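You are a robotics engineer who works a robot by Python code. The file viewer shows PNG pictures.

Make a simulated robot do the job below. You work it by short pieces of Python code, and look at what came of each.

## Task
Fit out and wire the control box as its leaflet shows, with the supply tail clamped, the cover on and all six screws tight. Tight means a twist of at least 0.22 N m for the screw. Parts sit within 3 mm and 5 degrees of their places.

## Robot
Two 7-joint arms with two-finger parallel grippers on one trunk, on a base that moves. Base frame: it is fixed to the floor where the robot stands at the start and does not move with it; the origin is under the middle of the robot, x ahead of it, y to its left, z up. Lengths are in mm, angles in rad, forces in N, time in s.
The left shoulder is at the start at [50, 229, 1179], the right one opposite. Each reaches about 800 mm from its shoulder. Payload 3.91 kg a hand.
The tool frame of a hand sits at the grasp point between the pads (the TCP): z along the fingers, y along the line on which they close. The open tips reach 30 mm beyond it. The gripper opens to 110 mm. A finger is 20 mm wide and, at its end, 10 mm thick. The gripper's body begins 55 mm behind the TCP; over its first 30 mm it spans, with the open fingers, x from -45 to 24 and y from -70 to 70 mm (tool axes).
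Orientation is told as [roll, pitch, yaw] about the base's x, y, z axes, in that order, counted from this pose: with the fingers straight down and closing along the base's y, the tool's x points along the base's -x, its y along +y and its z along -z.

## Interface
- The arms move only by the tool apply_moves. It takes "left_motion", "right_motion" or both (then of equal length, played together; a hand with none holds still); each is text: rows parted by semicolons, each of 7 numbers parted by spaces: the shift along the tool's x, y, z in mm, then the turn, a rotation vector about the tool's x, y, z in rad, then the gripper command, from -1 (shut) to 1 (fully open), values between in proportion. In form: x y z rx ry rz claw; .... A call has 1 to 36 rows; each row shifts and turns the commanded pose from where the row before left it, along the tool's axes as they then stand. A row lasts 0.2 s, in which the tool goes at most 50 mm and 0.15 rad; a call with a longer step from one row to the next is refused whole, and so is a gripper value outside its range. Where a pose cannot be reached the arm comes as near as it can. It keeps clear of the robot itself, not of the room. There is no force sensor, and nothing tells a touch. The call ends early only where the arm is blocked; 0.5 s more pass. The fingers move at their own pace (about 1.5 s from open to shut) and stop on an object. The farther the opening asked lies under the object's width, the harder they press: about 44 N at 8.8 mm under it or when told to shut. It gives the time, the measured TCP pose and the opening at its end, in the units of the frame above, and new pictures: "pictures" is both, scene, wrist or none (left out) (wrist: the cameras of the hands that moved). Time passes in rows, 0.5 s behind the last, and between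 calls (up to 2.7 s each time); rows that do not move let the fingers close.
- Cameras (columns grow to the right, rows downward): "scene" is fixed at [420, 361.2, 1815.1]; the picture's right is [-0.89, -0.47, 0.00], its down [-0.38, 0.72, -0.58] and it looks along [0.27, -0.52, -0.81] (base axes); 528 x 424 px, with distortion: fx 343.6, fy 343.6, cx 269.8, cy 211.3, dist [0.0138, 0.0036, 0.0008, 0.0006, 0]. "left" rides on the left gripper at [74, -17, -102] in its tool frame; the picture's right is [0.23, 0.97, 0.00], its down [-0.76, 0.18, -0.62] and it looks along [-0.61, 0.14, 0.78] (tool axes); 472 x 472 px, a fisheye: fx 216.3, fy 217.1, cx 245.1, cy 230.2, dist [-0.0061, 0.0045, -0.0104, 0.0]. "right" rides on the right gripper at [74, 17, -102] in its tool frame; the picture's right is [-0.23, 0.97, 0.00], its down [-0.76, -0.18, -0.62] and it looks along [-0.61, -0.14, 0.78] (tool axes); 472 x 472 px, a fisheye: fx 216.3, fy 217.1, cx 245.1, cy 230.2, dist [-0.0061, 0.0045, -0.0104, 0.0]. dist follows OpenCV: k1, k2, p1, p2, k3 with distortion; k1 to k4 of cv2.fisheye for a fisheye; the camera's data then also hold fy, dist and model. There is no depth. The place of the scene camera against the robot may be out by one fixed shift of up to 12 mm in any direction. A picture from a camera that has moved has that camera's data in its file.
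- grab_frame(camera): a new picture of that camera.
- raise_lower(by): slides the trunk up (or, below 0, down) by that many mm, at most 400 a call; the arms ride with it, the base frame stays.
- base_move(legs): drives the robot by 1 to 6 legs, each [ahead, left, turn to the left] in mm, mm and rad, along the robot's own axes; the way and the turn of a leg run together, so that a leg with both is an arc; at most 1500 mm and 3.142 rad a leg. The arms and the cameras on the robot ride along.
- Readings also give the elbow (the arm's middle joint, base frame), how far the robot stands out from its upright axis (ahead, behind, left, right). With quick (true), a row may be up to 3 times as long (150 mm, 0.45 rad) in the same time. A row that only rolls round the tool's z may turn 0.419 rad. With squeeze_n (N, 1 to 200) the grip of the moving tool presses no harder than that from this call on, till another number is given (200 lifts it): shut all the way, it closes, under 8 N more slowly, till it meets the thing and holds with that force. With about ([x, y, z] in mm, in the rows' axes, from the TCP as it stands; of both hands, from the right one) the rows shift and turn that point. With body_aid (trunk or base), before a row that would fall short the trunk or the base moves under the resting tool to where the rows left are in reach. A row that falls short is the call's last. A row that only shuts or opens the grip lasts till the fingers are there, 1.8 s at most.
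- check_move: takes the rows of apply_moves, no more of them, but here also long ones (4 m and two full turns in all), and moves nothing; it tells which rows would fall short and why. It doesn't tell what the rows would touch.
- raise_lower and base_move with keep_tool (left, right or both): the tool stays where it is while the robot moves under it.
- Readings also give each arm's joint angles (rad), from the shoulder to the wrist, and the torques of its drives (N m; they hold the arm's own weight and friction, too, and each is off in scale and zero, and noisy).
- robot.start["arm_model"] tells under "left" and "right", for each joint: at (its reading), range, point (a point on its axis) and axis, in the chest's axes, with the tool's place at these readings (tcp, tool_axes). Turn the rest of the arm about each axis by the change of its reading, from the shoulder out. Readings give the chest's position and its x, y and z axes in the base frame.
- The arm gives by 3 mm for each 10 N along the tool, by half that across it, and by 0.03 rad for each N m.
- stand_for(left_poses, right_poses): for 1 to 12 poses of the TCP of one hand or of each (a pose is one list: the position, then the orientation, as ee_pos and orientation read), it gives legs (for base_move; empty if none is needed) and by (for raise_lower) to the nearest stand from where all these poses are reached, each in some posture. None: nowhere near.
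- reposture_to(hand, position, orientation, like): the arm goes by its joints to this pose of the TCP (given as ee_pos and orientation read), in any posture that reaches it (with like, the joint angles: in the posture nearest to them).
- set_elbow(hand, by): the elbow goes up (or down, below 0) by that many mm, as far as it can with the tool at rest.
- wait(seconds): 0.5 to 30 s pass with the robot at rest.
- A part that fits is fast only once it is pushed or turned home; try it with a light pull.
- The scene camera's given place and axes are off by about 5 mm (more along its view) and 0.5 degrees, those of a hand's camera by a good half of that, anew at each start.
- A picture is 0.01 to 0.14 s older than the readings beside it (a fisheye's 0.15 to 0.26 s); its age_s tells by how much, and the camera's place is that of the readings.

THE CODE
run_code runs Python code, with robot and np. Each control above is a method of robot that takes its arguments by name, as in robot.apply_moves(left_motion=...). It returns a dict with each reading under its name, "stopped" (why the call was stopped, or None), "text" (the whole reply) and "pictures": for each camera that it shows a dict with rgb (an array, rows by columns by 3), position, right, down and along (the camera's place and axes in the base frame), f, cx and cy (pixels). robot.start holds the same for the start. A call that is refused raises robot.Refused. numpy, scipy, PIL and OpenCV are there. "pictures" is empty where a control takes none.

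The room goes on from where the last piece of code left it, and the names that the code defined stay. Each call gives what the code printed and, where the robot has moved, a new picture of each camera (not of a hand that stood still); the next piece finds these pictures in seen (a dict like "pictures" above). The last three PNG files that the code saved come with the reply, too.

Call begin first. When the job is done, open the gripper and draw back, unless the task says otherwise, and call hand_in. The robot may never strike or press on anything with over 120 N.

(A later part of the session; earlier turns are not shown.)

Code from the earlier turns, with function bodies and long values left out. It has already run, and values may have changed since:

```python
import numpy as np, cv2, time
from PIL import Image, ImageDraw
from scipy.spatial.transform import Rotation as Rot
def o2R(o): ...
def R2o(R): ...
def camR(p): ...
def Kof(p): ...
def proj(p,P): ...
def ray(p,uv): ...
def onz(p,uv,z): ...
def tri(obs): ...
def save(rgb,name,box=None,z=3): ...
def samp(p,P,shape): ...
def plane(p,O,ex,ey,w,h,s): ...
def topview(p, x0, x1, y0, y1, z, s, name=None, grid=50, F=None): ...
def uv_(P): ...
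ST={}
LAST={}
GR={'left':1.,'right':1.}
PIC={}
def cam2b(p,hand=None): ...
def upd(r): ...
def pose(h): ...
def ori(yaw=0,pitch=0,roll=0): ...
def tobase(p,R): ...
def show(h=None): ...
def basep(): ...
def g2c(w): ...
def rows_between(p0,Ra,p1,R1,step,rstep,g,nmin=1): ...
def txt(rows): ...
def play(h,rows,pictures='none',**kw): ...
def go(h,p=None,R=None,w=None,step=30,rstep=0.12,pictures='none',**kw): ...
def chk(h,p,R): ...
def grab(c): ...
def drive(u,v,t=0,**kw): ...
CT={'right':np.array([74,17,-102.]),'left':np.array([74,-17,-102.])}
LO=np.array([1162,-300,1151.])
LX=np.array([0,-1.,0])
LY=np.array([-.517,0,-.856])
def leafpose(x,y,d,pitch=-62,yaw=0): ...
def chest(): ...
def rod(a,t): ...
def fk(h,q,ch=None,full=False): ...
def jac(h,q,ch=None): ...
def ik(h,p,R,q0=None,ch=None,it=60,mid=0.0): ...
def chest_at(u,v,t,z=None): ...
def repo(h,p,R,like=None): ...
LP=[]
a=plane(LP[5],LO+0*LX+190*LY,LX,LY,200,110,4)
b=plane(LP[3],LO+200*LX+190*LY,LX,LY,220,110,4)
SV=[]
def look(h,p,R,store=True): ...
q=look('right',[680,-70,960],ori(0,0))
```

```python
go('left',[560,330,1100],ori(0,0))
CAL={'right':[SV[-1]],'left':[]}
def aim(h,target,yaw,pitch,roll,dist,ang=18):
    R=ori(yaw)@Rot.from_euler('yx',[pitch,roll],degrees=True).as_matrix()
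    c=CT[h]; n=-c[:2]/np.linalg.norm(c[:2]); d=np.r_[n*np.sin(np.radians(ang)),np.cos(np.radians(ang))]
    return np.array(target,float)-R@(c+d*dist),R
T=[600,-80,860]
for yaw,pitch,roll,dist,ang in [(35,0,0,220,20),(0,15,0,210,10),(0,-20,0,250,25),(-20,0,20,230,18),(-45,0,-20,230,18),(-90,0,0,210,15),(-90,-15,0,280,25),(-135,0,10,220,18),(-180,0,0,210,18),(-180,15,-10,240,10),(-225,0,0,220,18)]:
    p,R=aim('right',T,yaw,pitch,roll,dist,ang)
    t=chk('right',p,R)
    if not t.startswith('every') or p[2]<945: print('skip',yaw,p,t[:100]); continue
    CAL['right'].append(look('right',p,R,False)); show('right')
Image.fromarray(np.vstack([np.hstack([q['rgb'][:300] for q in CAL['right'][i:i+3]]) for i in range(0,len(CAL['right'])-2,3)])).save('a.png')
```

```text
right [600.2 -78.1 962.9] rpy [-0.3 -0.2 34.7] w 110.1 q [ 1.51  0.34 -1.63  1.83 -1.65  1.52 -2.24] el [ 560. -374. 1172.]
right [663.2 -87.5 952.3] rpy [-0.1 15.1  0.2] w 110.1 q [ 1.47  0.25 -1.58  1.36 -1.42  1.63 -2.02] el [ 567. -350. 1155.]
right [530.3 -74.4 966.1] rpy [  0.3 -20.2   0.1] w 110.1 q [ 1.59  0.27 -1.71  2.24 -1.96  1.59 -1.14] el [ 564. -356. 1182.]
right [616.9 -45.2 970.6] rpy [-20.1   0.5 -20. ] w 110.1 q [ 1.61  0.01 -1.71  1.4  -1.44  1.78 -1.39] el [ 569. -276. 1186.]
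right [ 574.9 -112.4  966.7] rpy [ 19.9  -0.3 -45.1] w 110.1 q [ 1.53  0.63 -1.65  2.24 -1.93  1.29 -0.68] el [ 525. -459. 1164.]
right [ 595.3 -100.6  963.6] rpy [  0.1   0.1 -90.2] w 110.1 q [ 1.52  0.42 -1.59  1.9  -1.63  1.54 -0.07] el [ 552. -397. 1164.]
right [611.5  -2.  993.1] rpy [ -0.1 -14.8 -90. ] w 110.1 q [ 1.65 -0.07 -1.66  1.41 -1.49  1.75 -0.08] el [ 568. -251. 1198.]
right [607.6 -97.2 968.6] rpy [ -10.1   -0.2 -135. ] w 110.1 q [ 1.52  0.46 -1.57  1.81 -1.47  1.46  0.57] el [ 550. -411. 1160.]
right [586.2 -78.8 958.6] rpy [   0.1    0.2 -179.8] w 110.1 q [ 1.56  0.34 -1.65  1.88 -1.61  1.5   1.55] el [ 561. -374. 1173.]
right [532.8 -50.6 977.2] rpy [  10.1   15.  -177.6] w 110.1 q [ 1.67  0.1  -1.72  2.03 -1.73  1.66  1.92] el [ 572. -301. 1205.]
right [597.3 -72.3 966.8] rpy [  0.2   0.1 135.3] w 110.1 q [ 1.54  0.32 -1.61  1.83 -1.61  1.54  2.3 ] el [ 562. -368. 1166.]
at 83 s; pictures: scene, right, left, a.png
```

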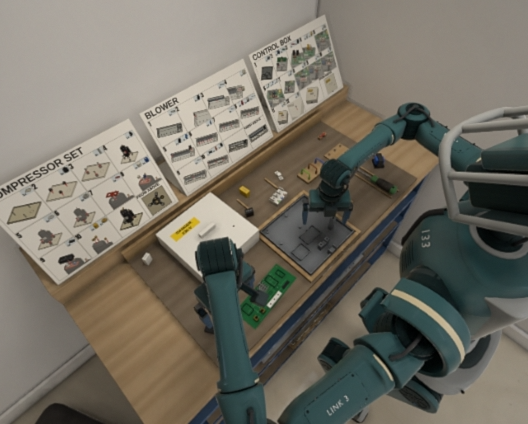

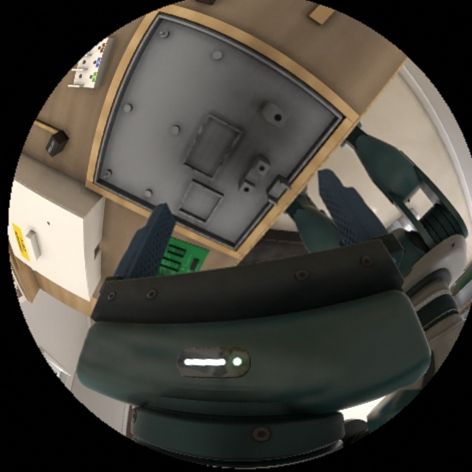

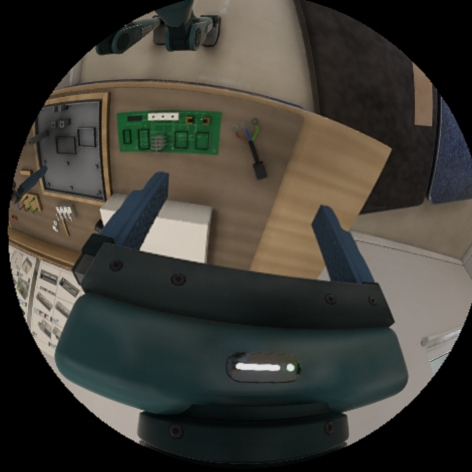

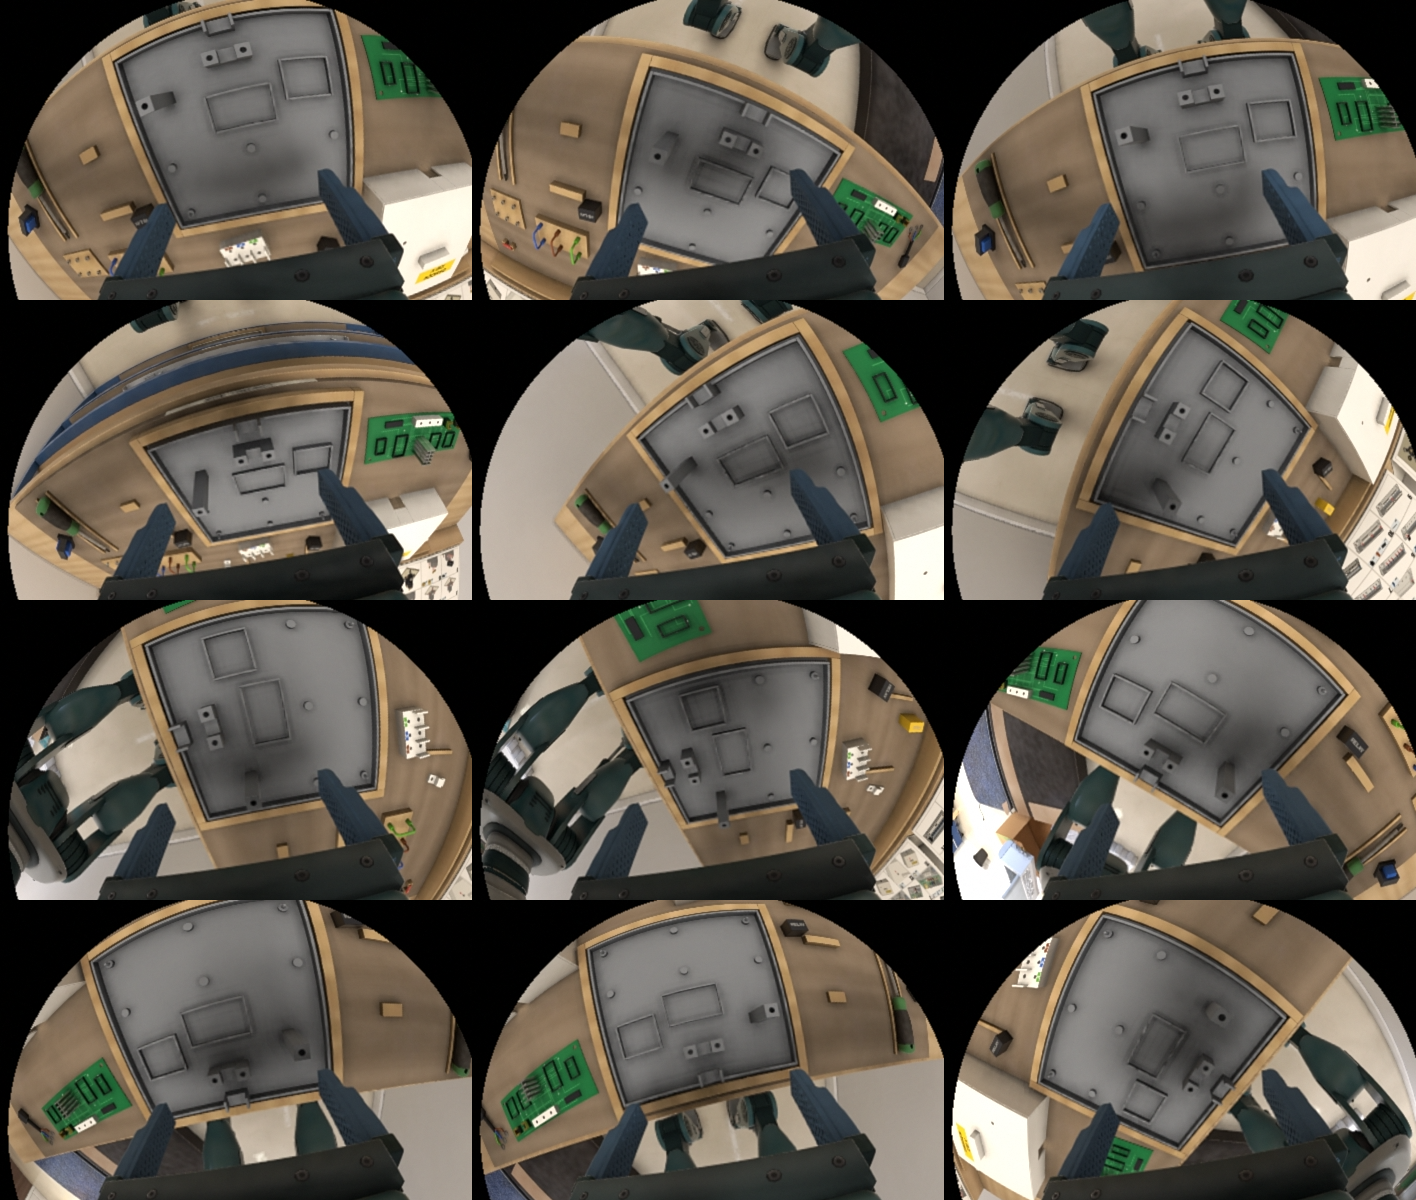

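```python
from scipy.optimize import least_squares
from scipy import ndimage as ndi
C=CAL['right']
print(tri([(C[0],(145,106)),(C[2],(1125-944,135)),(C[6],(253,803-600)),(C[9],(301,1052-900))]))
print(tri([(C[0],(211,58)),(C[2],(1186-944,97)),(C[6],(213,740-600)),(C[9],(243,1075-900))]))
print(tri([(C[0],(242,51)),(C[2],(1216-944,92)),(C[6],(208,714-600)),(C[9],(217,1078-900))]))
for q in C[:4]:
    p,R=q['tool']; print(R.T@(q['position']-p), Rot.from_matrix(R.T@camR(q).T).as_rotvec())
lib5=r'''
from scipy.optimize import least_squares
from scipy import ndimage as ndi
def patch(p,X,r,s=5,gray=True):
    a=plane(p,np.array(X,float)+[r,r,0],[0,-1,0],[-1,0,0],2*r,2*r,s).astype(np.float32)
    return a.mean(2) if gray else a
def blob(p,X,rad=3,search=5,sign=1,s=5,ring=1.8):
    r=search+rad*ring+1; r=np.ceil(r); a=patch(p,X,r,s); a=np.log(a+8)
    n=int(rad*ring*s)+1; yy,xx=np.mgrid[-n:n+1,-n:n+1]; d=np.hypot(xx,yy)/s
    k1=np.clip((rad-d)*s+.5,0,1); k2=np.clip((rad*ring-d)*s+.5,0,1)-k1
    k=(k2/k2.sum()-k1/k1.sum())*sign
    f=cv2.filter2D(a,-1,k.astype(np.float32)); c=(a.shape[0]-1)/2
    Y,Xx=np.mgrid[:a.shape[0],:a.shape[1]]; f2=np.where(np.hypot(Y-c,Xx-c)<=search*s,f,-9)
    i,j=np.unravel_index(f2.argmax(),f.shape)
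    di=.5*(f[i-1,j]-f[i+1,j])/(f[i-1,j]-2*f[i,j]+f[i+1,j]-1e-12); dj=.5*(f[i,j-1]-f[i,j+1])/(f[i,j-1]-2*f[i,j]+f[i,j+1]-1e-12)
    P=np.array(X,float)+[-(i+np.clip(di,-1,1)-c)/s,-(j+np.clip(dj,-1,1)-c)/s,0]
    return P,proj(p,P)[0],float(f[i,j])
def withmount(q,m):
    p,R=q['tool']; r=dict(q); r['position']=p+R@m[:3]; Rc=R@Rot.from_rotvec(m[3:6]).as_matrix()
    r['right'],r['down'],r['along']=Rc[:,0],Rc[:,1],Rc[:,2]; return r
'''
exec(lib5); open('lib.py','a').write(lib5)
```

```text
(array([ 599.863, -128.44 ,  896.212]), [3.0, 3.0, 3.3, 4.7])
(array([573.584, -73.574, 855.067]), [3.2, 3.7, 4.0, 2.8])
(array([574.646, -45.616, 852.005]), [2.5, 2.2, 2.2, 2.8])
[  72.693   18.688 -102.858] [-0.483 -0.602  1.723]
[  73.329   17.145 -102.207] [-0.476 -0.602  1.723]
[  73.203   16.168 -102.302] [-0.481 -0.602  1.723]
[  72.981   19.792 -102.753] [-0.48  -0.603  1.724]
at 83 s; pictures: none, as the robot has not moved
```

```python
for i in range(3):
    upd(robot.wait(seconds=0.5)); q=grab('right'); print(ST['right_ee_pos'],ST['right_orientation'],ST['right_joint angles'],q['position'],q['along'],ST['chest position'])
print(LAST['r'].keys())
H0=np.array([[599.9,-128.4,896.],[573.6,-73.6,854.],[574.6,-45.6,854.]])
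def corr(q,m):
    r=dict(q); Rc=camR(q).T; r['position']=q['position']+Rc@m[:3]; Rc=Rc@Rot.from_rotvec(m[3:6]).as_matrix()
    r['right'],r['down'],r['along']=Rc[:,0],Rc[:,1],Rc[:,2]; return r
obs=[]
for i,q in enumerate(C):
    for j,X in enumerate(H0):
        P,uv,sc_=blob(q,X,2.7,6); obs.append((i,j,uv,sc_))
print(np.array([o[3] for o in obs]).reshape(-1,3))
obs=[o for o in obs if o[3]>0.2]
def res(x,fn): 
    X=x[6:].reshape(-1,3); cs=[fn(q,x[:6]) for q in C]
    return np.concatenate([proj(cs[i],X[j])[0]-uv for i,j,uv,_ in obs])
for fn,m0 in((corr,np.zeros(6)),(withmount,np.r_[73,17.5,-102.5,-.48,-.602,1.723])):
    so=least_squares(res,np.r_[m0,H0.ravel()],args=(fn,),loss='soft_l1',f_scale=0.5); print(so.x[:6],so.x[6:].reshape(-1,3),np.std(so.fun)); print(so.fun.round(1))
```

```text
[550.9, -241.7, 966.9] [0.003, 0.002, 2.069] [1.538, 0.319, -1.606, 1.829, -1.613, 1.538, 2.302] [ 638.312 -134.132 1069.4  ] [-0.332  0.527 -0.782] [179.6, -123.9, 1179.7]
[550.9, -241.7, 966.9] [0.003, 0.002, 2.069] [1.538, 0.319, -1.606, 1.829, -1.613, 1.538, 2.302] [ 638.312 -134.132 1069.4  ] [-0.332  0.527 -0.782] [179.6, -123.9, 1179.7]
[550.9, -241.7, 966.9] [0.003, 0.002, 2.069] [1.538, 0.319, -1.606, 1.829, -1.613, 1.538, 2.302] [ 638.312 -134.132 1069.4  ] [-0.333  0.527 -0.782] [179.6, -123.9, 1179.7]
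dict_keys(['stopped', 'text', 'taken', 'pictures'])
[[1.371 0.954 0.981]
 [0.996 0.642 0.806]
 [1.329 0.867 1.058]
 [0.654 0.797 1.001]
 [0.928 1.055 1.132]
 [1.009 0.778 1.012]
 [1.161 0.828 0.985]
 [0.488 0.734 0.866]
 [1.231 0.921 0.956]
 [1.079 0.703 0.908]
 [1.208 0.662 0.622]
 [0.942 0.718 0.852]]
[ 4.322  1.879 -2.634  0.002 -0.006  0.   ] [[ 600.413 -128.993  897.186]
 [ 575.396  -73.595  860.366]
 [ 575.486  -43.669  860.403]] 0.507598989407772
[-0.2 -0.1 -0.3  0.1 -0.6  0.2  0.1  0.3  0.5  0.5  0.3  0.5  1.  -0.   1.2  0.2  0.9  0.4 -0.1 -0.1 -0.1  0.2 -0.1 -0.1 -1.3 -0.2 -1.2 -0.4 -1.5 -0.5 -0.4
 -0.1 -0.1 -0.2 -0.  -0.1  0.4  0.5  0.5  0.1  0.6  0.1 -0.1  0.3  0.  -0.1 -0.1 -0.1 -0.2 -1.2  0.1 -0.8 -0.2 -0.7 -0.3  0.4  0.   0.7 -0.   0.7 -0.2 -0.2
 -0.1  0.2  0.   0.   0.1 -1.3  0.5 -0.7  0.3 -0.1]
[  74.412   22.328 -103.438   -0.476   -0.616    1.719] [[ 599.416 -130.235  896.573]
 [ 574.206  -75.345  860.104]
 [ 574.169  -45.493  860.063]] 0.6306835573191061
[ 0.2  0.1  0.2 -0.3  0.2 -0.3 -1.3 -1.1 -0.6 -1.3 -0.6 -1.2 -1.1  0.5 -0.8  0.1 -1.   0.1  0.7 -0.2  0.8  0.1  1.  -0.1  0.4 -0.4  0.2 -0.1  0.   0.   0.4
  0.4  0.7  0.3  0.8  0.3  0.1  0.1  0.4 -0.1  0.5 -0.1 -0.6  0.  -0.6 -0.1 -0.8 -0.1  0.   1.3  0.7  1.1  0.4  1.  -1.9 -0.2 -1.  -0.2 -1.  -0.3 -0.7 -0.3
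 -0.4 -0.  -0.3 -0.2  0.3  0.4  0.9  0.3  0.6  0.6]
at 85 s; pictures: scene
```

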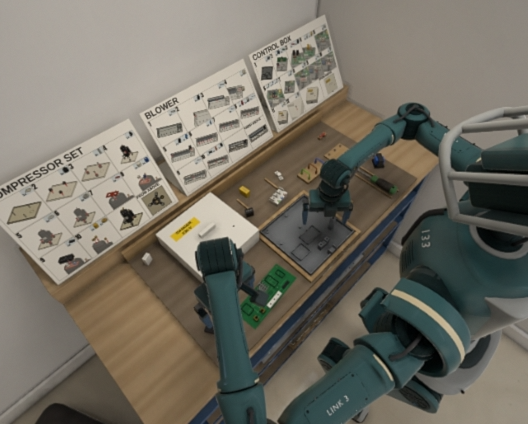

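```python
Ms=np.mean([Rot.from_matrix(q['tool'][1].T@camR(q).T).as_rotvec() for q in C+SV+LP],0); print(Ms)
RM=Rot.from_rotvec(Ms).as_matrix()
A=[];b=[]
for q in C+SV[:-1]+LP:
    p,R=q['tool']; Rt=camR(q).T@RM.T
    A.append(np.c_[Rt,np.eye(3)]); b.append(q['position']-p)
x=np.linalg.lstsq(np.vstack(A),np.concatenate(b),rcond=None)[0]; print(x)
for q,a,bb in zip(C+SV[:-1]+LP,A,b):
    p,R=q['tool']; Rt=camR(q).T@RM.T
    print(bb-a[:,:3]@x[:3], Rot.from_matrix(Rt@R.T).as_rotvec()*1000)
print(LAST['r']['taken'])
```

```text
[-0.479 -0.602  1.723]
[  73.807   16.882 -102.741    1.086    1.449   -0.311]
[1.362 2.109 0.239] [ 2.092 -2.276  1.137]
[ 0.106  0.271 -0.689] [-2.198  1.332  0.134]
[ 0.605 -0.492 -0.561] [ 1.791 -1.103  0.193]
[0.841 2.884 0.439] [ 0.451 -1.284 -0.575]
[ 2.545  1.964 -1.746] [-1.454  0.806 -2.65 ]
[ 2.336  1.519 -0.101] [ 2.489 -1.281  1.628]
[ 1.204  1.616 -0.886] [ 0.807 -0.255 -0.459]
[0.636 1.755 0.378] [0.451 1.035 1.912]
[-0.146  0.222  0.447] [-1.789 -1.313  0.338]
[ 2.032  2.254 -1.261] [ 0.732 -1.276 -1.551]
[ 1.698  1.96  -0.76 ] [-0.407  1.496  0.316]
[ 0.447  1.876 -0.168] [ 2.551  0.213 -1.737]
[0.786 1.87  0.782] [ 0.957  0.955 -0.201]
[ 0.167  2.198 -0.077] [-0.769  1.016 -0.292]
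[ 1.854  2.065 -0.161] [-3.3   -1.297 -0.449]
[ 0.847  0.416 -1.612] [-0.313 -0.752  1.79 ]
[0.918 0.736 0.601] [-1.683  2.181 -0.068]
[0.645 1.288 0.365] [ 0.323  1.869 -0.99 ]
[ 0.789  1.273 -0.266] [ 0.242  0.264 -2.213]
[ 1.095  1.173 -0.161] [ 0.701  0.164 -2.093]
[ 0.001  1.307 -0.343] [-0.347 -3.366  1.529]
[3.15  1.136 0.113] [-0.514  0.366 -0.305]
[ 1.07   1.928 -1.727] [0.245 1.516 1.91 ]
at 85 s; pictures: none, as the robot has not moved
```

```python
lib6=r'''
def upd(r):
    for k,v in r.items():
        if k not in('pictures','text'): ST[k]=v
    LAST['r']=r
    for c,p in r.get('pictures',{}).items():
        q=cam2b(p); q['cam']=c
        if c in('left','right'):
            q['tool']=pose(c); q['w']=ST[c+'_gripper_width']; q['fk']=fk(c,ST[c+'_joint angles'])
        PIC[c]=q
    if r.get('stopped'): print('STOPPED:',r['stopped'])
    return r
def grip(h,w,**kw):
    GR[h]=g2c(w); play(h,[[0,0,0,0,0,0,GR[h]]],**kw); return ST[h+'_gripper_width']
def wait(t=0.5): return upd(robot.wait(seconds=t))
'''
exec(lib6); open('lib.py','a').write(lib6)
go('right',[600,-150,1020],ori(-110)); go('right',[560,-300,1050],ori(0,0)); go('right',[500,-300,1050],ori(0,35))
go('left',[500,220,1050],ori(0,35))
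FP={'left':[],'right':[]}
for w in (110,85,60,40,20,0):
    for h in FP:
        grip(h,w); wait(); FP[h].append(grab(h))
for h,n in(('right','a'),('left','b')):
    print([q['w'] for q in FP[h]])
    ims=[q['rgb'][150:290,100:400] for q in FP[h]]
    save(np.vstack([np.hstack(ims[i:i+2]) for i in(0,2,4)]),n+'.png',None,2.6)
```

```text
[110.1, 85.0, 59.9, 40.1, 19.9, 0.0]
[110.1, 84.8, 60.1, 40.1, 20.0, 0.1]
at 110 s; pictures: scene, right, left, a.png, b.png
```

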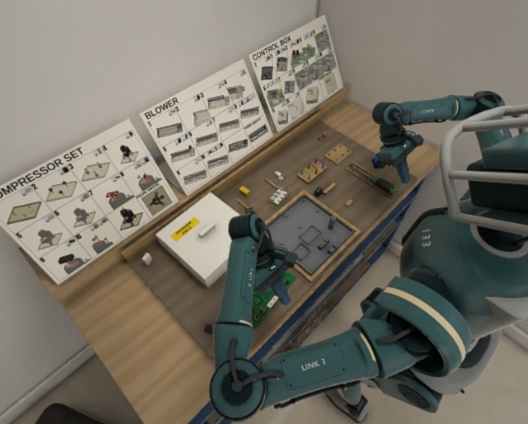

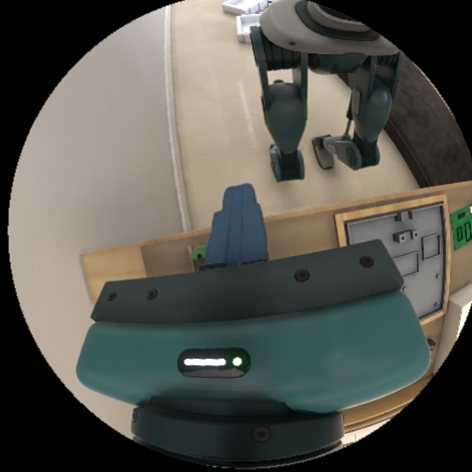

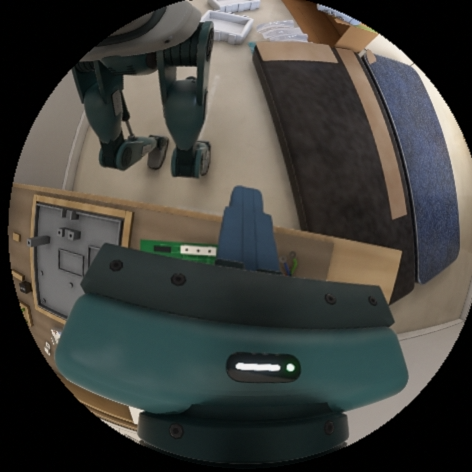

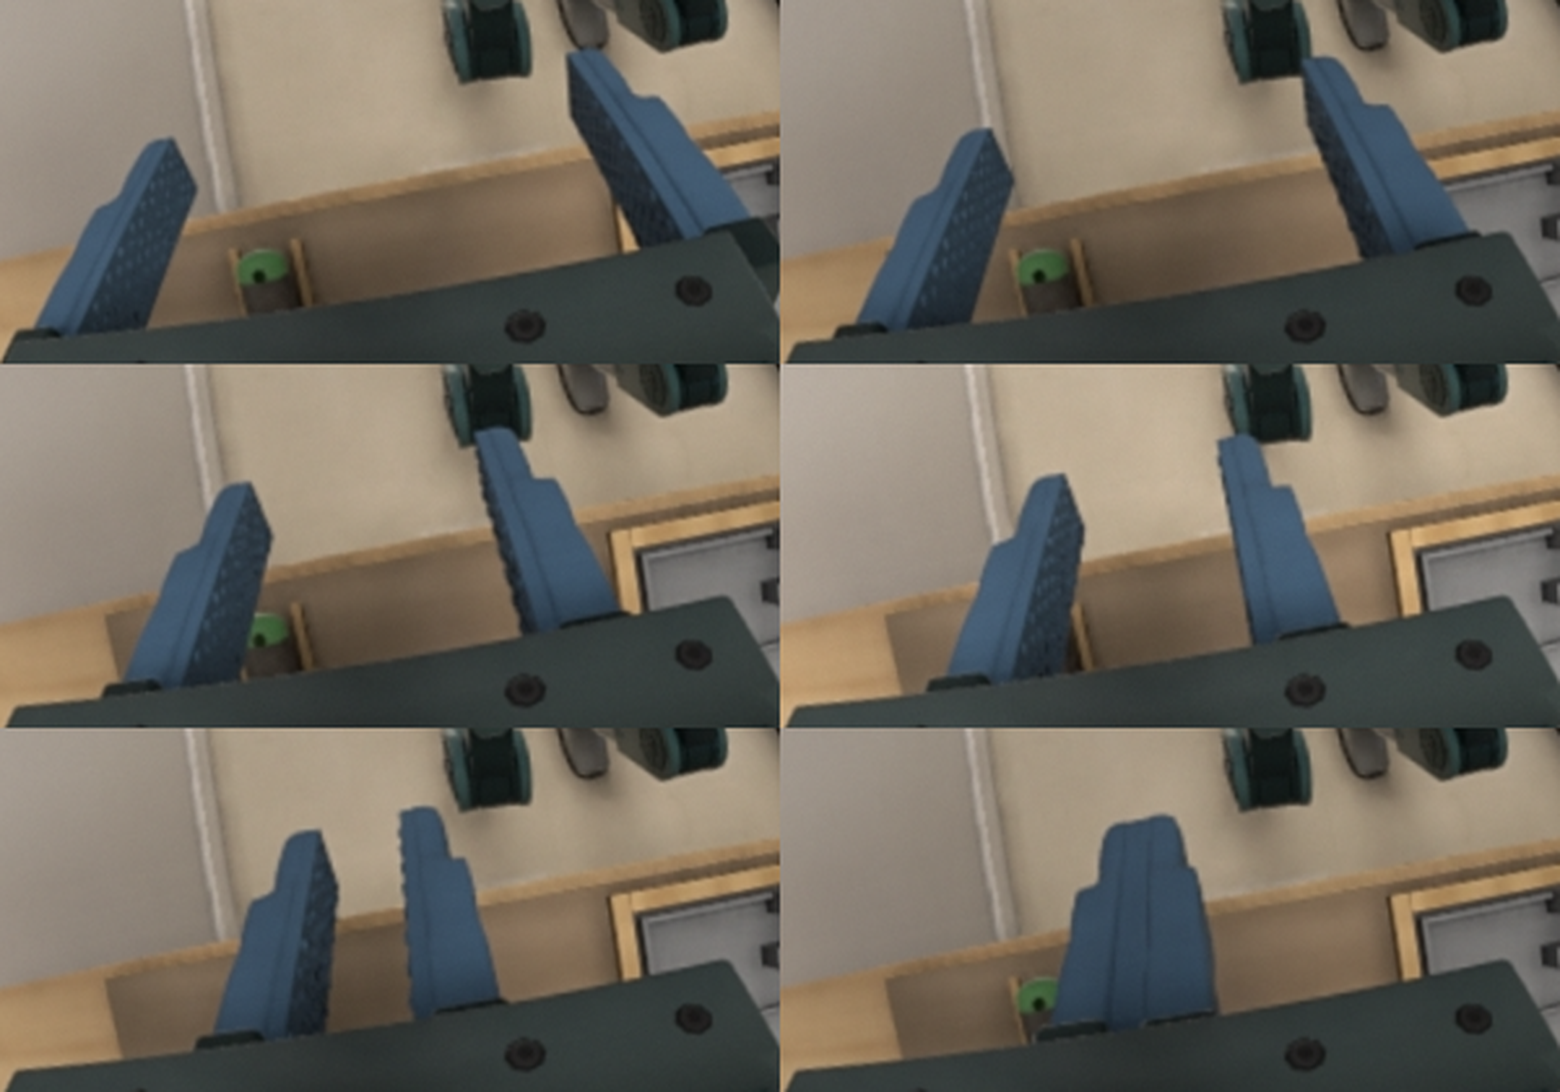

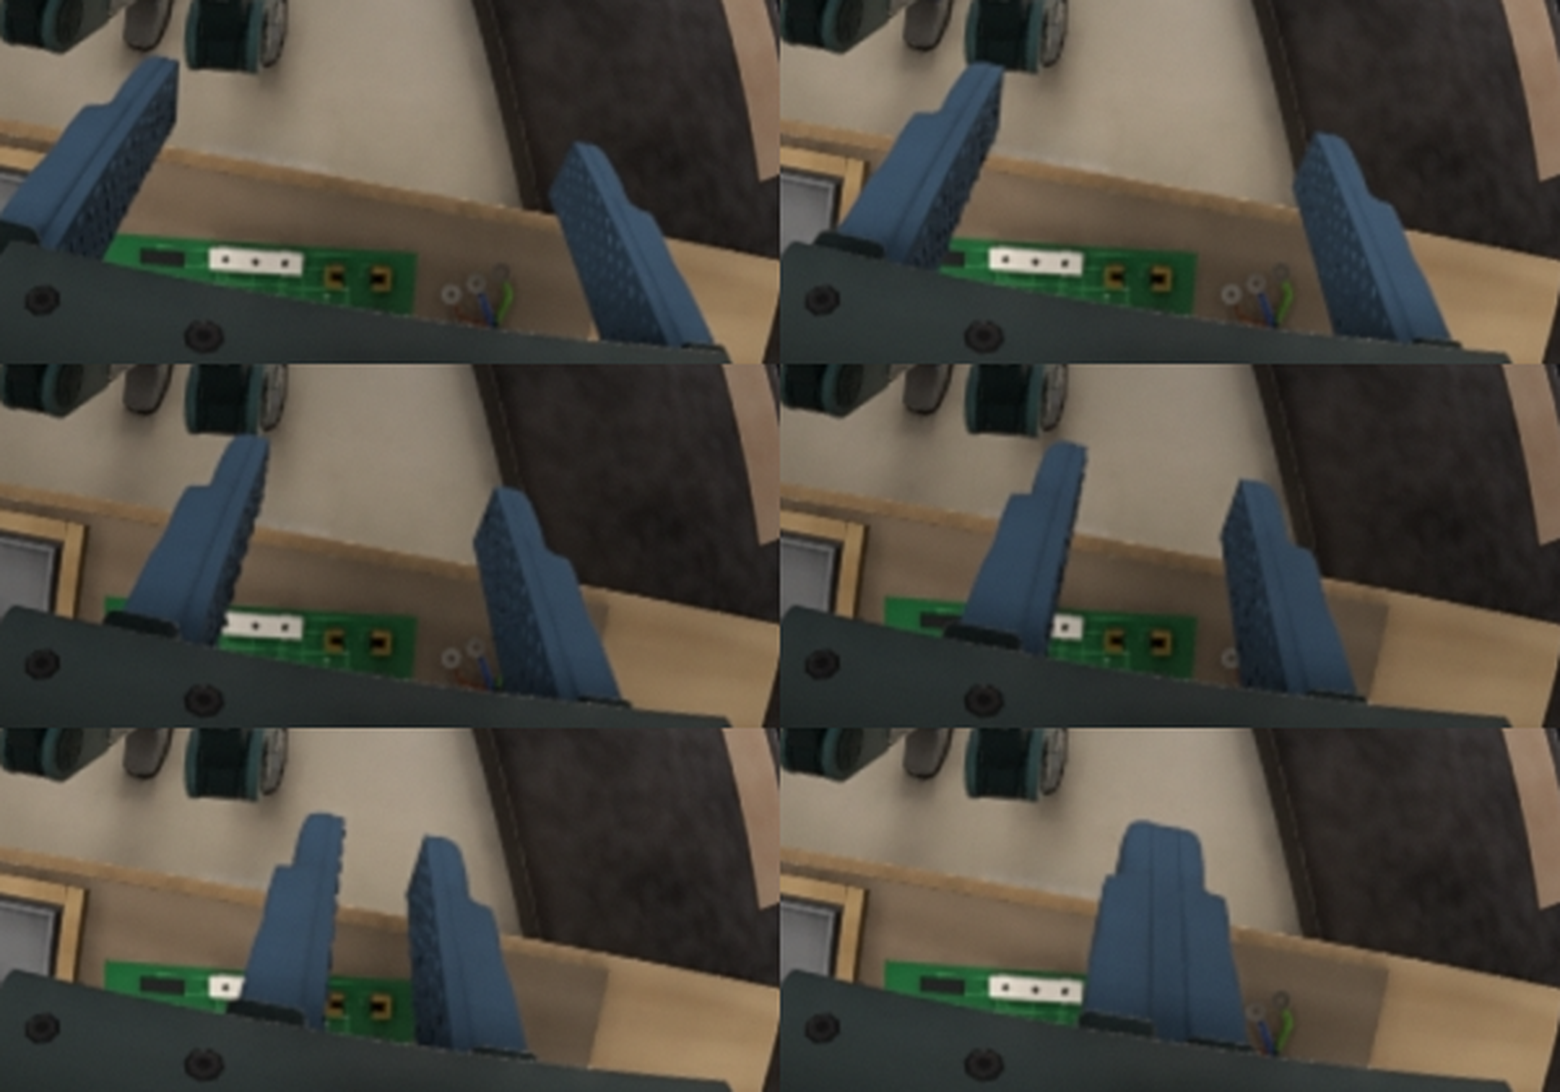

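```python
grip('left',110); grip('right',110)
go('right',[520,-380,1050],ori(0,0))
go('left',[600,50,1020],ori(0,0))
for yaw,pitch,roll,dist,ang in [(-35,0,0,220,20),(0,0,0,205,5),(0,25,0,220,10),(0,-25,0,260,20),(20,0,-25,240,18),(45,0,25,240,18),(90,0,0,210,15),(90,-15,0,280,25),(135,0,-10,220,18),(180,0,0,210,18),(180,20,10,240,10),(225,0,0,220,18)]:
    p,R=aim('left',T,yaw,pitch,roll,dist,ang)
    t=chk('left',p,R)
    if not t.startswith('every') or p[2]<945: print('skip',yaw,p,t[:100]); continue
    CAL['left'].append(look('left',p,R,False)); show('left')
go('left',[620,0,1020],ori(110)); go('left',[640,180,1000],ori(0))
```

```text
left [601.2 -79.7 963.4] rpy [ -0.1  -0.3 -34.7] w 110.0 q [ 1.53  0.24 -1.62  1.75 -1.62  1.52 -2.24] el [ 560.  219. 1168.]
left [655.7 -69.6 962.2] rpy [-0.1  0.3 -0.1] w 110.0 q [ 1.52  0.22 -1.61  1.54 -1.61  1.52 -1.83] el [ 560.  214. 1166.]
left [683.  -71.2 947.9] rpy [-0.2 24.8 -0.2] w 110.0 q [ 1.44  0.02 -1.56  0.94 -1.34  1.77 -2.21] el [ 563.  155. 1143.]
left [526.4 -83.6 986. ] rpy [ -0.2 -24.9   0.2] w 110.0 q [ 1.64  0.14 -1.71  2.2  -1.98  1.62 -1.08] el [ 563.  189. 1202.]
left [ 622.  -127.7  974.4] rpy [25.3  0.1 20.2] w 110.0 q [ 1.62 -0.24 -1.79  1.1  -1.38  1.83 -1.48] el [ 551.   77. 1196.]
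left [562.5 -41.2 971.6] rpy [-24.9   0.1  44.9] w 110.0 q [ 1.59  0.56 -1.73  2.27 -2.02  1.2  -0.56] el [ 527.  312. 1183.]
left [595.4 -59.2 961.7] rpy [-0.3 -0.2 89.7] w 110.0 q [ 1.59  0.29 -1.67  1.82 -1.58  1.48 -0.07] el [ 556.  239. 1180.]
left [ 610.9 -158.   995.2] rpy [  0.  -14.6  90.3] w 110.0 q [ 1.67 -0.19 -1.68  1.29 -1.47  1.73 -0.12] el [ 555.   86. 1206.]
left [605.3 -63.1 969.4] rpy [  9.7   0.1 134.9] w 110.0 q [ 1.54  0.34 -1.61  1.73 -1.46  1.44  0.58] el [ 555.  253. 1172.]
left [589.6 -82.2 957.7] rpy [ -0.2  -0.2 179.9] w 110.0 q [ 1.59  0.22 -1.68  1.77 -1.57  1.46  1.54] el [ 561.  213. 1179.]
left [ 522.4 -107.5  972.3] rpy [-10.5  19.7 176.6] w 110.0 q [ 1.73 -0.04 -1.78  2.   -1.76  1.61  2.  ] el [ 561.  132. 1225.]
left [595.1 -87.  965.5] rpy [   0.    -0.2 -134.9] w 110.0 q [ 1.57  0.21 -1.65  1.75 -1.58  1.49  2.31] el [ 563.  210. 1178.]
at 151 s; pictures: scene, right, left
```

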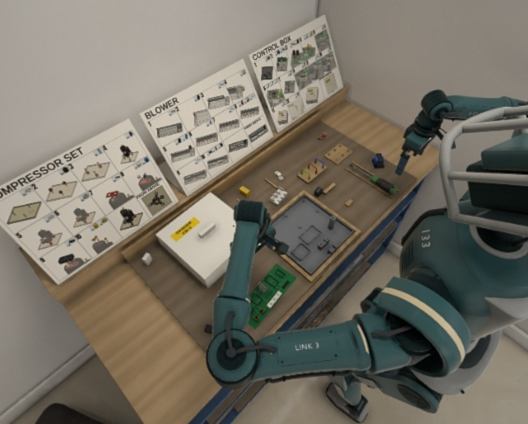

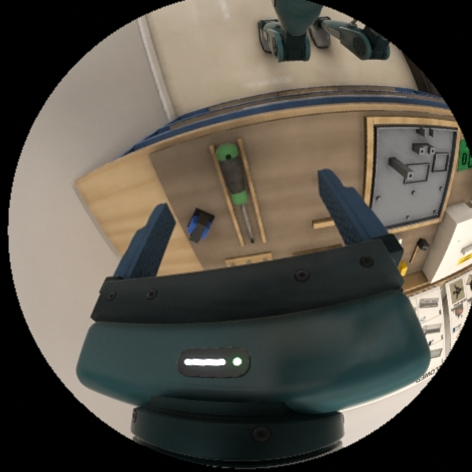

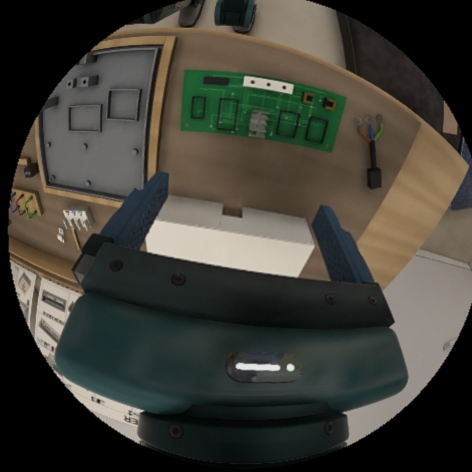

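```python
def nominal(views):
    Ms=np.mean([Rot.from_matrix(q['tool'][1].T@camR(q).T).as_rotvec() for q in views],0); RM=Rot.from_rotvec(Ms).as_matrix()
    A=[np.c_[camR(q).T@RM.T,np.eye(3)] for q in views]; b=[q['position']-q['tool'][0] for q in views]
    x=np.linalg.lstsq(np.vstack(A),np.concatenate(b),rcond=None)[0]; return np.r_[x[:3],Ms],x[3:]
NOM={}
for h,vs in(('right',C+SV+LP+FP['right'][:1]),('left',CAL['left']+FP['left'][:1])):
    NOM[h],b_=nominal(vs); print(h,NOM[h],b_)
def camtool(q):
    n=NOM[q['cam']]; R=camR(q).T@Rot.from_rotvec(n[3:]).as_matrix().T; return q['position']-R@n[:3],R
def px(X,Y,i): return (100+(X-(i%2)*780)/2.6-.5,150+(Y-(i//2)*364)/2.6-.5)
FC={'right':[(0,-1,1,173,138),(0,-1,-1,197,189),(0,1,1,567,53),(0,1,-1,570,113),(1,-1,1,990,128),(1,-1,-1,1014,180),(1,1,1,1303,59),(1,1,-1,1305,115),(2,-1,1,249,482),(2,-1,-1,272,537),(2,1,1,475,431),(3,-1,1,1064,474),(3,-1,-1,1084,527),(3,1,1,1218,440),(4,-1,1,320,830),(4,-1,-1,339,888),(4,1,1,400,813)],
'left':[(0,-1,1,178,60),(0,-1,-1,177,120),(0,1,1,578,141),(0,1,-1,550,191),(1,-1,1,1003,66),(1,-1,-1,1000,122),(1,1,1,1316,131),(1,1,-1,1293,186),(2,-1,1,269,437),(2,1,1,496,487),(2,1,-1,473,541),(3,-1,1,1086,446),(3,1,1,1240,479),(3,1,-1,1221,536),(4,-1,1,345,818),(4,1,1,425,835),(4,1,-1,406,895)]}
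H1=np.array([[600.4,-129,897.2],[575.4,-73.6,860.4],[575.5,-43.7,860.4]])
VW=C+CAL['left']; obs=[]
for i,q in enumerate(VW):
    qq=corr(q,np.array([4.3,1.9,-2.6,.002,-.006,0])) if q['cam']=='right' else q
    for j,X in enumerate(H1):
        P,uv,sc_=blob(qq,X,2.7,6)
        if sc_>0.3: obs.append((i,j,uv))
print(len(obs))
def setcam(q,p,R,m):
    r=dict(q); r['position']=p+R@m[:3]; Rc=R@Rot.from_rotvec(m[3:6]).as_matrix(); r['right'],r['down'],r['along']=Rc[:,0],Rc[:,1],Rc[:,2]; return r
CTs=[camtool(q) for q in VW]; nX=len(H1)
def unpack(x):
    return {'right':x[:6],'left':x[6:12]},{'right':x[12:15],'left':x[15:18]},{'right':np.zeros(3),'left':x[18:21]},x[21:24],x[24:24+3*nX].reshape(-1,3),x[24+3*nX:].reshape(-1,6)
def res(x,parts=False,wf=1):
    M,be,bc,fg,X,D=unpack(x); r1=[];r2=[];r3=[];r4=[];cs=[]
    for q,(p,R),d in zip(VW,CTs,D):
        h=q['cam']; pp=p+bc[h]+d[:3]; RR=Rot.from_rotvec(d[3:]/1000).as_matrix()@R; cs.append(setcam(q,pp,RR,M[h]))
        r2.append(d); r3.append(np.r_[pp-q['tool'][0]-be[h],1000*Rot.from_matrix(RR@q['tool'][1].T).as_rotvec()])
    r1=np.array([proj(cs[i],X[j])[0]-uv for i,j,uv in obs])
    for h in FC:
        c=setcam(FP[h][0],np.zeros(3),np.eye(3),M[h])
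        for i,sy,sx,X_,Y_ in FC[h]: r4.append(proj(c,[sx*fg[0],sy*(FP[h][i]['w']/2+fg[1]),fg[2]])[0]-px(X_,Y_,i))
    r2,r3,r4=map(np.array,(r2,r3,r4))
    if parts: return r1,r2,r3,r4
    return np.r_[r1.ravel()/.2,(r2/[.55,.55,.55,1.2,1.2,1.2]).ravel(),(r3/[.6,.6,.6,1.2,1.2,1.2]).ravel(),r4.ravel()/.5*wf,(fg-[10,0,30])/[.4,.4,.5]]
x0=np.r_[NOM['right'],NOM['left'],np.zeros(9),10,0,30,H1.ravel(),np.zeros(6*len(VW))]
for wf in (0.01,1):
    so=least_squares(res,x0,kwargs={'wf':wf},x_scale='jac',loss='soft_l1',f_scale=2); M,be,bc,fg,X,D=unpack(so.x); r1,r2,r3,r4=res(so.x,True)
    sd=np.sqrt(np.diag(np.linalg.inv(so.jac.T@so.jac)))
    print(M,be,bc,fg,X,sd[:24],sep='\n'); print(r1.std(0),r2.std(0),r3.std(0),r4.std(0),r4[:17].mean(0),r4[17:].mean(0))
print(np.c_[r2,r3].round(1))
```

```text
right [  73.804   16.892 -102.821   -0.479   -0.603    1.723] [ 1.126  1.461 -0.355]
left [  73.602  -17.323 -103.007   -0.567   -0.45     1.288] [ 0.085 -0.322 -0.313]
72
{'right': array([  74.539,   19.615, -104.344,   -0.485,   -0.605,    1.723]), 'left': array([  76.229,  -17.687, -103.115,   -0.569,   -0.452,    1.286])}
{'right': array([ 1.134,  1.512, -0.464]), 'left': array([ 1.3  ,  1.438, -0.241])}
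{'right': array([0., 0., 0.]), 'left': array([1.137, 1.896, 0.003])}
[ 9.998  0.005 29.999]
[[ 600.545 -128.81   896.482]
 [ 575.525  -73.792  859.89 ]
 [ 575.49   -43.835  859.91 ]]
[0.511 0.584 1.334 0.003 0.003 0.003 0.498 0.483 1.21  0.002 0.002 0.003 0.265 0.267 0.251 0.281 0.272 0.827 0.277 0.264 0.822 0.399 0.399 0.5  ]
[0.065 0.052] [0.525 0.428 0.376 0.76  0.538 0.611] [0.502 0.542 0.399 0.773 0.589 0.564] [1.64  1.211] [ 0.521 -0.493] [0.213 0.307]
{'right': array([  74.133,   20.065, -103.248,   -0.483,   -0.606,    1.725]), 'left': array([  75.741,  -16.808, -102.863,   -0.565,   -0.453,    1.287])}
{'right': array([ 1.137,  1.502, -0.464]), 'left': array([ 1.345,  1.448, -0.914])}
{'right': array([0., 0., 0.]), 'left': array([ 1.176,  1.905, -0.665])}
[ 9.455  1.083 30.199]
[[ 600.505 -128.611  895.964]
 [ 575.655  -73.737  859.405]
 [ 575.671  -43.867  859.42 ]]
[0.398 0.373 0.657 0.002 0.002 0.002 0.383 0.331 0.659 0.002 0.002 0.002 0.263 0.269 0.251 0.277 0.274 0.45  0.272 0.266 0.443 0.088 0.116 0.423]
[0.075 0.055] [0.517 0.444 0.382 0.775 0.547 0.625] [0.481 0.589 0.423 0.762 0.583 0.551] [0.42 0.75] [0.107 0.09 ] [0.038 0.138]
[[-0.3 -0.5 -0.2 -1.1  1.2 -0.5 -0.1  0.1  0.4  1.  -1.   0.7]
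 [ 0.5  0.3  0.2  1.  -0.6  0.  -0.5 -1.  -0.1 -1.3  0.7  0.2]
 [ 0.7  0.9 -0.  -0.9  0.4 -0.1  0.1 -1.1 -0.2  0.9 -0.7  0.2]
 [ 0.1 -0.4 -0.3 -0.2  0.6  0.3 -0.1  1.   0.5  0.2 -0.6 -0.2]
 [-1.  -0.5  0.8  0.6 -0.3  1.4  0.4 -0.1 -0.6 -0.9  0.6 -1.2]
 [-0.5 -0.2  0.  -1.3  0.6 -1.   0.7 -0.2  0.3  1.2 -0.7  0.8]
 [ 0.4 -0.2  0.4 -0.5 -0.1  0.1  0.4 -0.1 -0.1  0.4 -0.3 -0.3]
 [-0.4  0.2 -0.4 -0.1 -0.2 -1.2 -0.9  0.4  0.4  0.4  0.8  0.7]
 [ 0.7  0.4 -0.7  0.6  0.6 -0.2 -0.6 -0.9  0.1 -1.1 -0.8  0.2]
 [-0.4  0.3  0.4 -0.1  0.7  0.8  0.5  1.1 -0.5  0.6 -0.6 -0.6]
 [-0.1  0.3  0.   0.4 -0.7  0.1  0.5  0.8 -0.4  0.   0.7  0.4]
 [ 0.2 -0.6 -0.2 -1.5  0.   1.  -0.5 -0.2  0.   1.   0.2 -0.6]
 [ 0.8 -0.   0.6  1.1  0.9 -0.2 -0.2  0.1  0.1 -1.  -1.1  0.2]
 [-0.9  0.1 -0.1 -0.2 -0.4 -0.7  0.5 -1.1  0.2 -0.   0.6  0.8]
 [-0.5 -1.   0.5 -0.  -0.1  0.  -0.6 -0.   0.2 -0.2  0.6  0. ]
 [ 0.7  0.8  0.3  0.6 -0.1 -0.1  0.3 -0.1  0.1 -0.3 -0.4  0.2]
 [ 0.2 -0.1  0.3 -0.2  0.5  0.5 -0.5 -0.5 -0.6  0.2 -0.5 -0.6]
 [-0.2 -0.7  0.1 -0.3  0.1 -0.8  0.   0.1 -0.1  0.   0.   0.7]
 [-0.7 -0.  -0.1  1.2  0.3  0.5 -0.  -0.2  0.7 -1.1  0.1 -0.5]
 [ 0.2 -0.2 -0.4  1.1  0.5  0.2 -0.8  0.4  1.1 -0.6 -0.2 -0.2]
 [ 0.4  0.3 -0.3 -0.8 -1.1  0.2  0.8  0.7 -0.3  1.3  0.5 -0.3]
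 [ 0.5 -0.  -0.6 -0.2  0.2 -0.1  0.3 -0.1 -0.3 -0.  -0.5  0.1]
 [-0.4  0.5  0.3  1.2  0.6  1.  -0.1  0.1 -0.7 -1.  -0.4 -0.9]
 [-0.1  0.1 -0.6  0.1 -0.2  0.1  0.3  0.4 -0.1  0.  -0.1 -0.4]]
at 151 s; pictures: none, as the robot has not moved
```

```python
SH=np.array([1.24,1.48,-0.69])
MOUNT={h:M[h].copy() for h in M}; BE={h:be[h]-SH for h in M}; BC={h:bc[h]-SH for h in M}; HOLES=X-SH
print(HOLES,BE,BC)
lib7=r'''
def camtool(q):
    n=NOM[q['cam']]; R=camR(q).T@Rot.from_rotvec(n[3:]).as_matrix().T; return q['position']-R@n[:3],R
def setcam(q,p,R,m=None):
    if m is None: m=MOUNT[q['cam']]
    r=dict(q); r['position']=p+R@m[:3]; Rc=R@Rot.from_rotvec(m[3:6]).as_matrix(); r['right'],r['down'],r['along']=Rc[:,0],Rc[:,1],Rc[:,2]; r['T']=(np.array(p,float),R); return r
def fuse(q):
    h=q['cam']; p,R=camtool(q); p=p+BC[h]; p2,R2=q['tool']; p2=p2+BE[h]
    return setcam(q,(p+p2)/2,R@Rot.from_rotvec(Rot.from_matrix(R.T@R2).as_rotvec()/2).as_matrix())
def intool(q): return setcam(q,np.zeros(3),np.eye(3))
def solveloc(q,ob,sp=0.6,sr=1.2,spx=0.15):
    p,R=q['T']; Xs=np.array([o[0] for o in ob]); uv=np.array([o[1] for o in ob])
    def mk(d): return setcam(q,p+d[:3],Rot.from_rotvec(d[3:]/1000).as_matrix()@R)
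    f=lambda d: np.r_[(proj(mk(d),Xs)-uv).ravel()/spx,d[:3]/sp,d[3:]/sr]
    so=least_squares(f,np.zeros(6),loss='soft_l1',f_scale=1.5); r=mk(so.x); r['loc']=(so.x,(so.fun[:-6]*spx))
    return r
def visible(q,X):
    uv=proj(q,X)[0]; return np.hypot(uv[0]-245,uv[1]-230)<228 and uv[1]<275 and uv[1]>4
def loc(q,marks=None,verb=False,search=2.5,**kw):
    ob=[]; nm=[]
    for k,(X,rad,thr) in (MARKS if marks is None else marks).items():
        if not visible(q,X): continue
        P,uv,sc=blob(q,X,rad,search,np.sign(thr))
        if sc>abs(thr) and np.linalg.norm(P-X)<search-.25: ob.append((X,uv)); nm.append(k)
    if not ob:
        if verb: print('loc: no marks')
        return q
    r=solveloc(q,ob,**kw)
    if verb: print('loc',nm,r['loc'][0].round(2),'res',np.abs(r['loc'][1]).max().round(2))
    return r
def snap(h,w=0.5,l=False):
    if w: wait(w)
    q=fuse(grab(h))
    return loc(q,verb=True) if l else q
def multi(qs,x0,x1,y0,y1,z,s,name=None,grid=10,med=True,gain=1):
    ims=np.array([np.array(topview(q,x0,x1,y0,y1,z,s,None,0)) for q in qs]).astype(np.float32)
    a=np.median(ims,0) if med else ims.mean(0)
    return gridim(a*gain,x0,x1,y0,y1,s,name,grid)
def gridim(a,x0,x1,y0,y1,s,name=None,grid=10):
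    im=Image.fromarray(np.clip(a,0,255).astype(np.uint8)); d=ImageDraw.Draw(im,'RGBA')
    if grid:
        for x in np.arange(np.ceil(x0/grid)*grid,x1+1e-6,grid):
            d.line([(0,(x1-x)*s),(im.width,(x1-x)*s)],fill=(0,255,255,45)); d.text((2,(x1-x)*s+1),'%g'%x,fill=(255,255,0,255))
        for y in np.arange(np.ceil(y0/grid)*grid,y1+1e-6,grid):
            d.line([((y1-y)*s,0),((y1-y)*s,im.height)],fill=(0,255,255,45)); d.text(((y1-y)*s+2,2),'%g'%y,fill=(255,255,0,255))
    if name: im.save(name)
    return im
def zfocus(qs,X,r,zs,s=3):
    out=[]
    for z in zs:
        ps=[]
        for q in qs:
            a=np.log(patch(q,[X[0],X[1],z],r,s)+8); a=a-cv2.GaussianBlur(a,(0,0),2.5*s); ps.append(a/np.linalg.norm(a))
        out.append(np.linalg.norm(np.mean(ps,0))**2)
    out=np.array(out); return zs[out.argmax()],out.max().round(2)
'''
exec(lib7); open('lib.py','a').write(lib7)
MARKS={'post':(HOLES[0],2.7,.35),'cR':(HOLES[1],2.7,.35),'cL':(HOLES[2],2.7,.35)}
BV=[loc(fuse(q)) for q in VW]
zs=np.arange(820,870,.5)
for n,X_,r_ in [('stand mid',(678,-60),6),('standL',(678,32),6),('standR',(678,-152),6),('pinR',(742,-152),6),('TBframe',(652,-60),6),('TRframe',(632,10),6),('rim',(760,-100),5),('wood',(775,-186),8),('groove',(575,-60),4),('gland',(540,-60),9)]:
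    print(n,zfocus(BV,X_,r_,zs))
multi(BV,515,780,-190,72,836,5,'a.png',10,gain=1.5)
```

```text
[[ 599.265 -130.091  896.654]
 [ 574.415  -75.217  860.095]
 [ 574.431  -45.347  860.11 ]] {'right': array([-0.103,  0.022,  0.226]), 'left': array([ 0.105, -0.032, -0.224])} {'right': array([-1.24, -1.48,  0.69]), 'left': array([-0.064,  0.425,  0.025])}
stand mid (np.float64(842.5), np.float32(0.61))
standL (np.float64(842.0), np.float32(0.66))
standR (np.float64(842.5), np.float32(0.55))
pinR (np.float64(842.0), np.float32(0.37))
TBframe (np.float64(843.0), np.float32(0.52))
TRframe (np.float64(844.5), np.float32(0.57))
<string>:53: RuntimeWarning: invalid value encountered in divide
rim (np.float64(854.5), np.float32(nan))
wood (np.float64(820.0), np.float32(nan))
groove (np.float64(856.0), np.float32(0.61))
gland (np.float64(847.5), np.float32(0.69))
at 151 s; pictures: a.png
```

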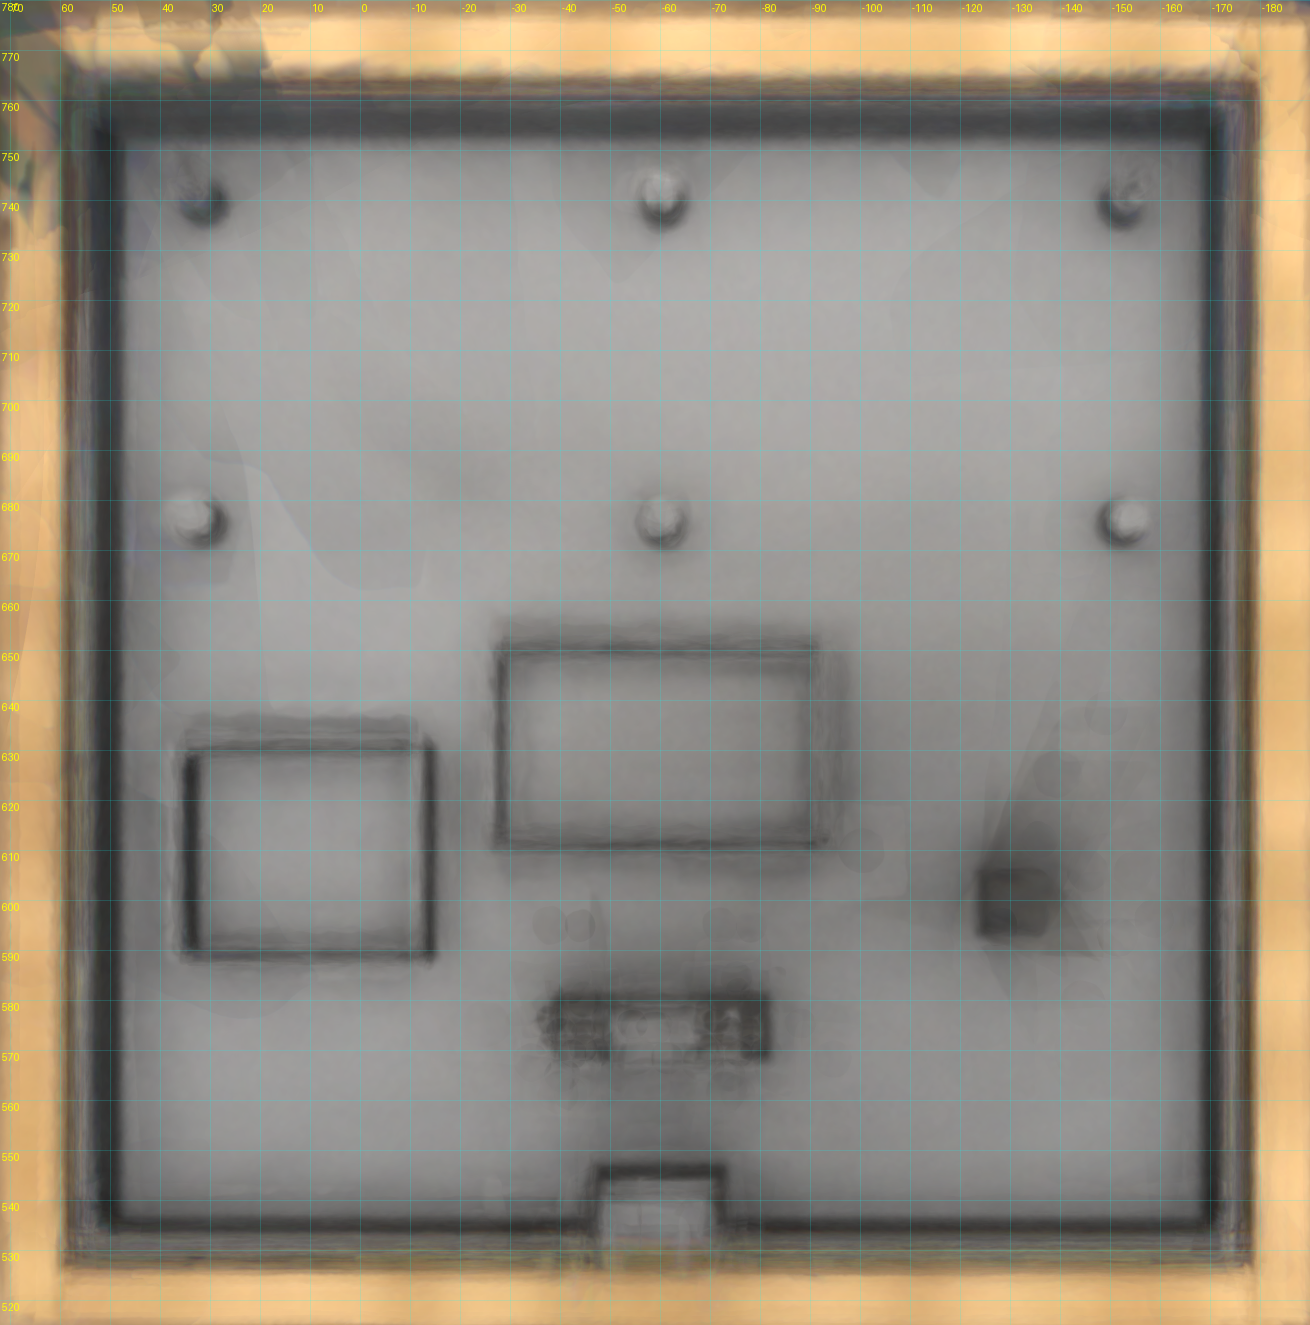

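```python
multi(BV,580,755,-165,45,842.5,6,'a.png',10,gain=1.5)
LV=[]
for p,R in [([640,190,935],ori(0,0)),([590,150,935],ori(40,0)),([600,200,935],ori(100,0)),([540,190,935],ori(180,0))]:
    go('left',p,R); LV.append(snap('left'))
for X_,r_ in[((565,190),10),((620,105),8),((610,270),8),((570,250),8),((625,195),8)]: print(X_,zfocus(LV,X_,r_,np.arange(825,880,.5)))
topview(LV[0],530,680,70,310,834,6,'b.png',10)
topview(LV[3],530,680,70,310,834,6,'c.png',10)
```

```text
(565, 190) (np.float64(844.0), np.float32(0.77))
(620, 105) (np.float64(836.5), np.float32(0.6))
(610, 270) (np.float64(837.0), np.float32(0.88))
(570, 250) (np.float64(833.0), np.float32(0.56))
(625, 195) (np.float64(866.5), np.float32(0.55))
at 161 s; pictures: scene, left, a.png, b.png, c.png
```

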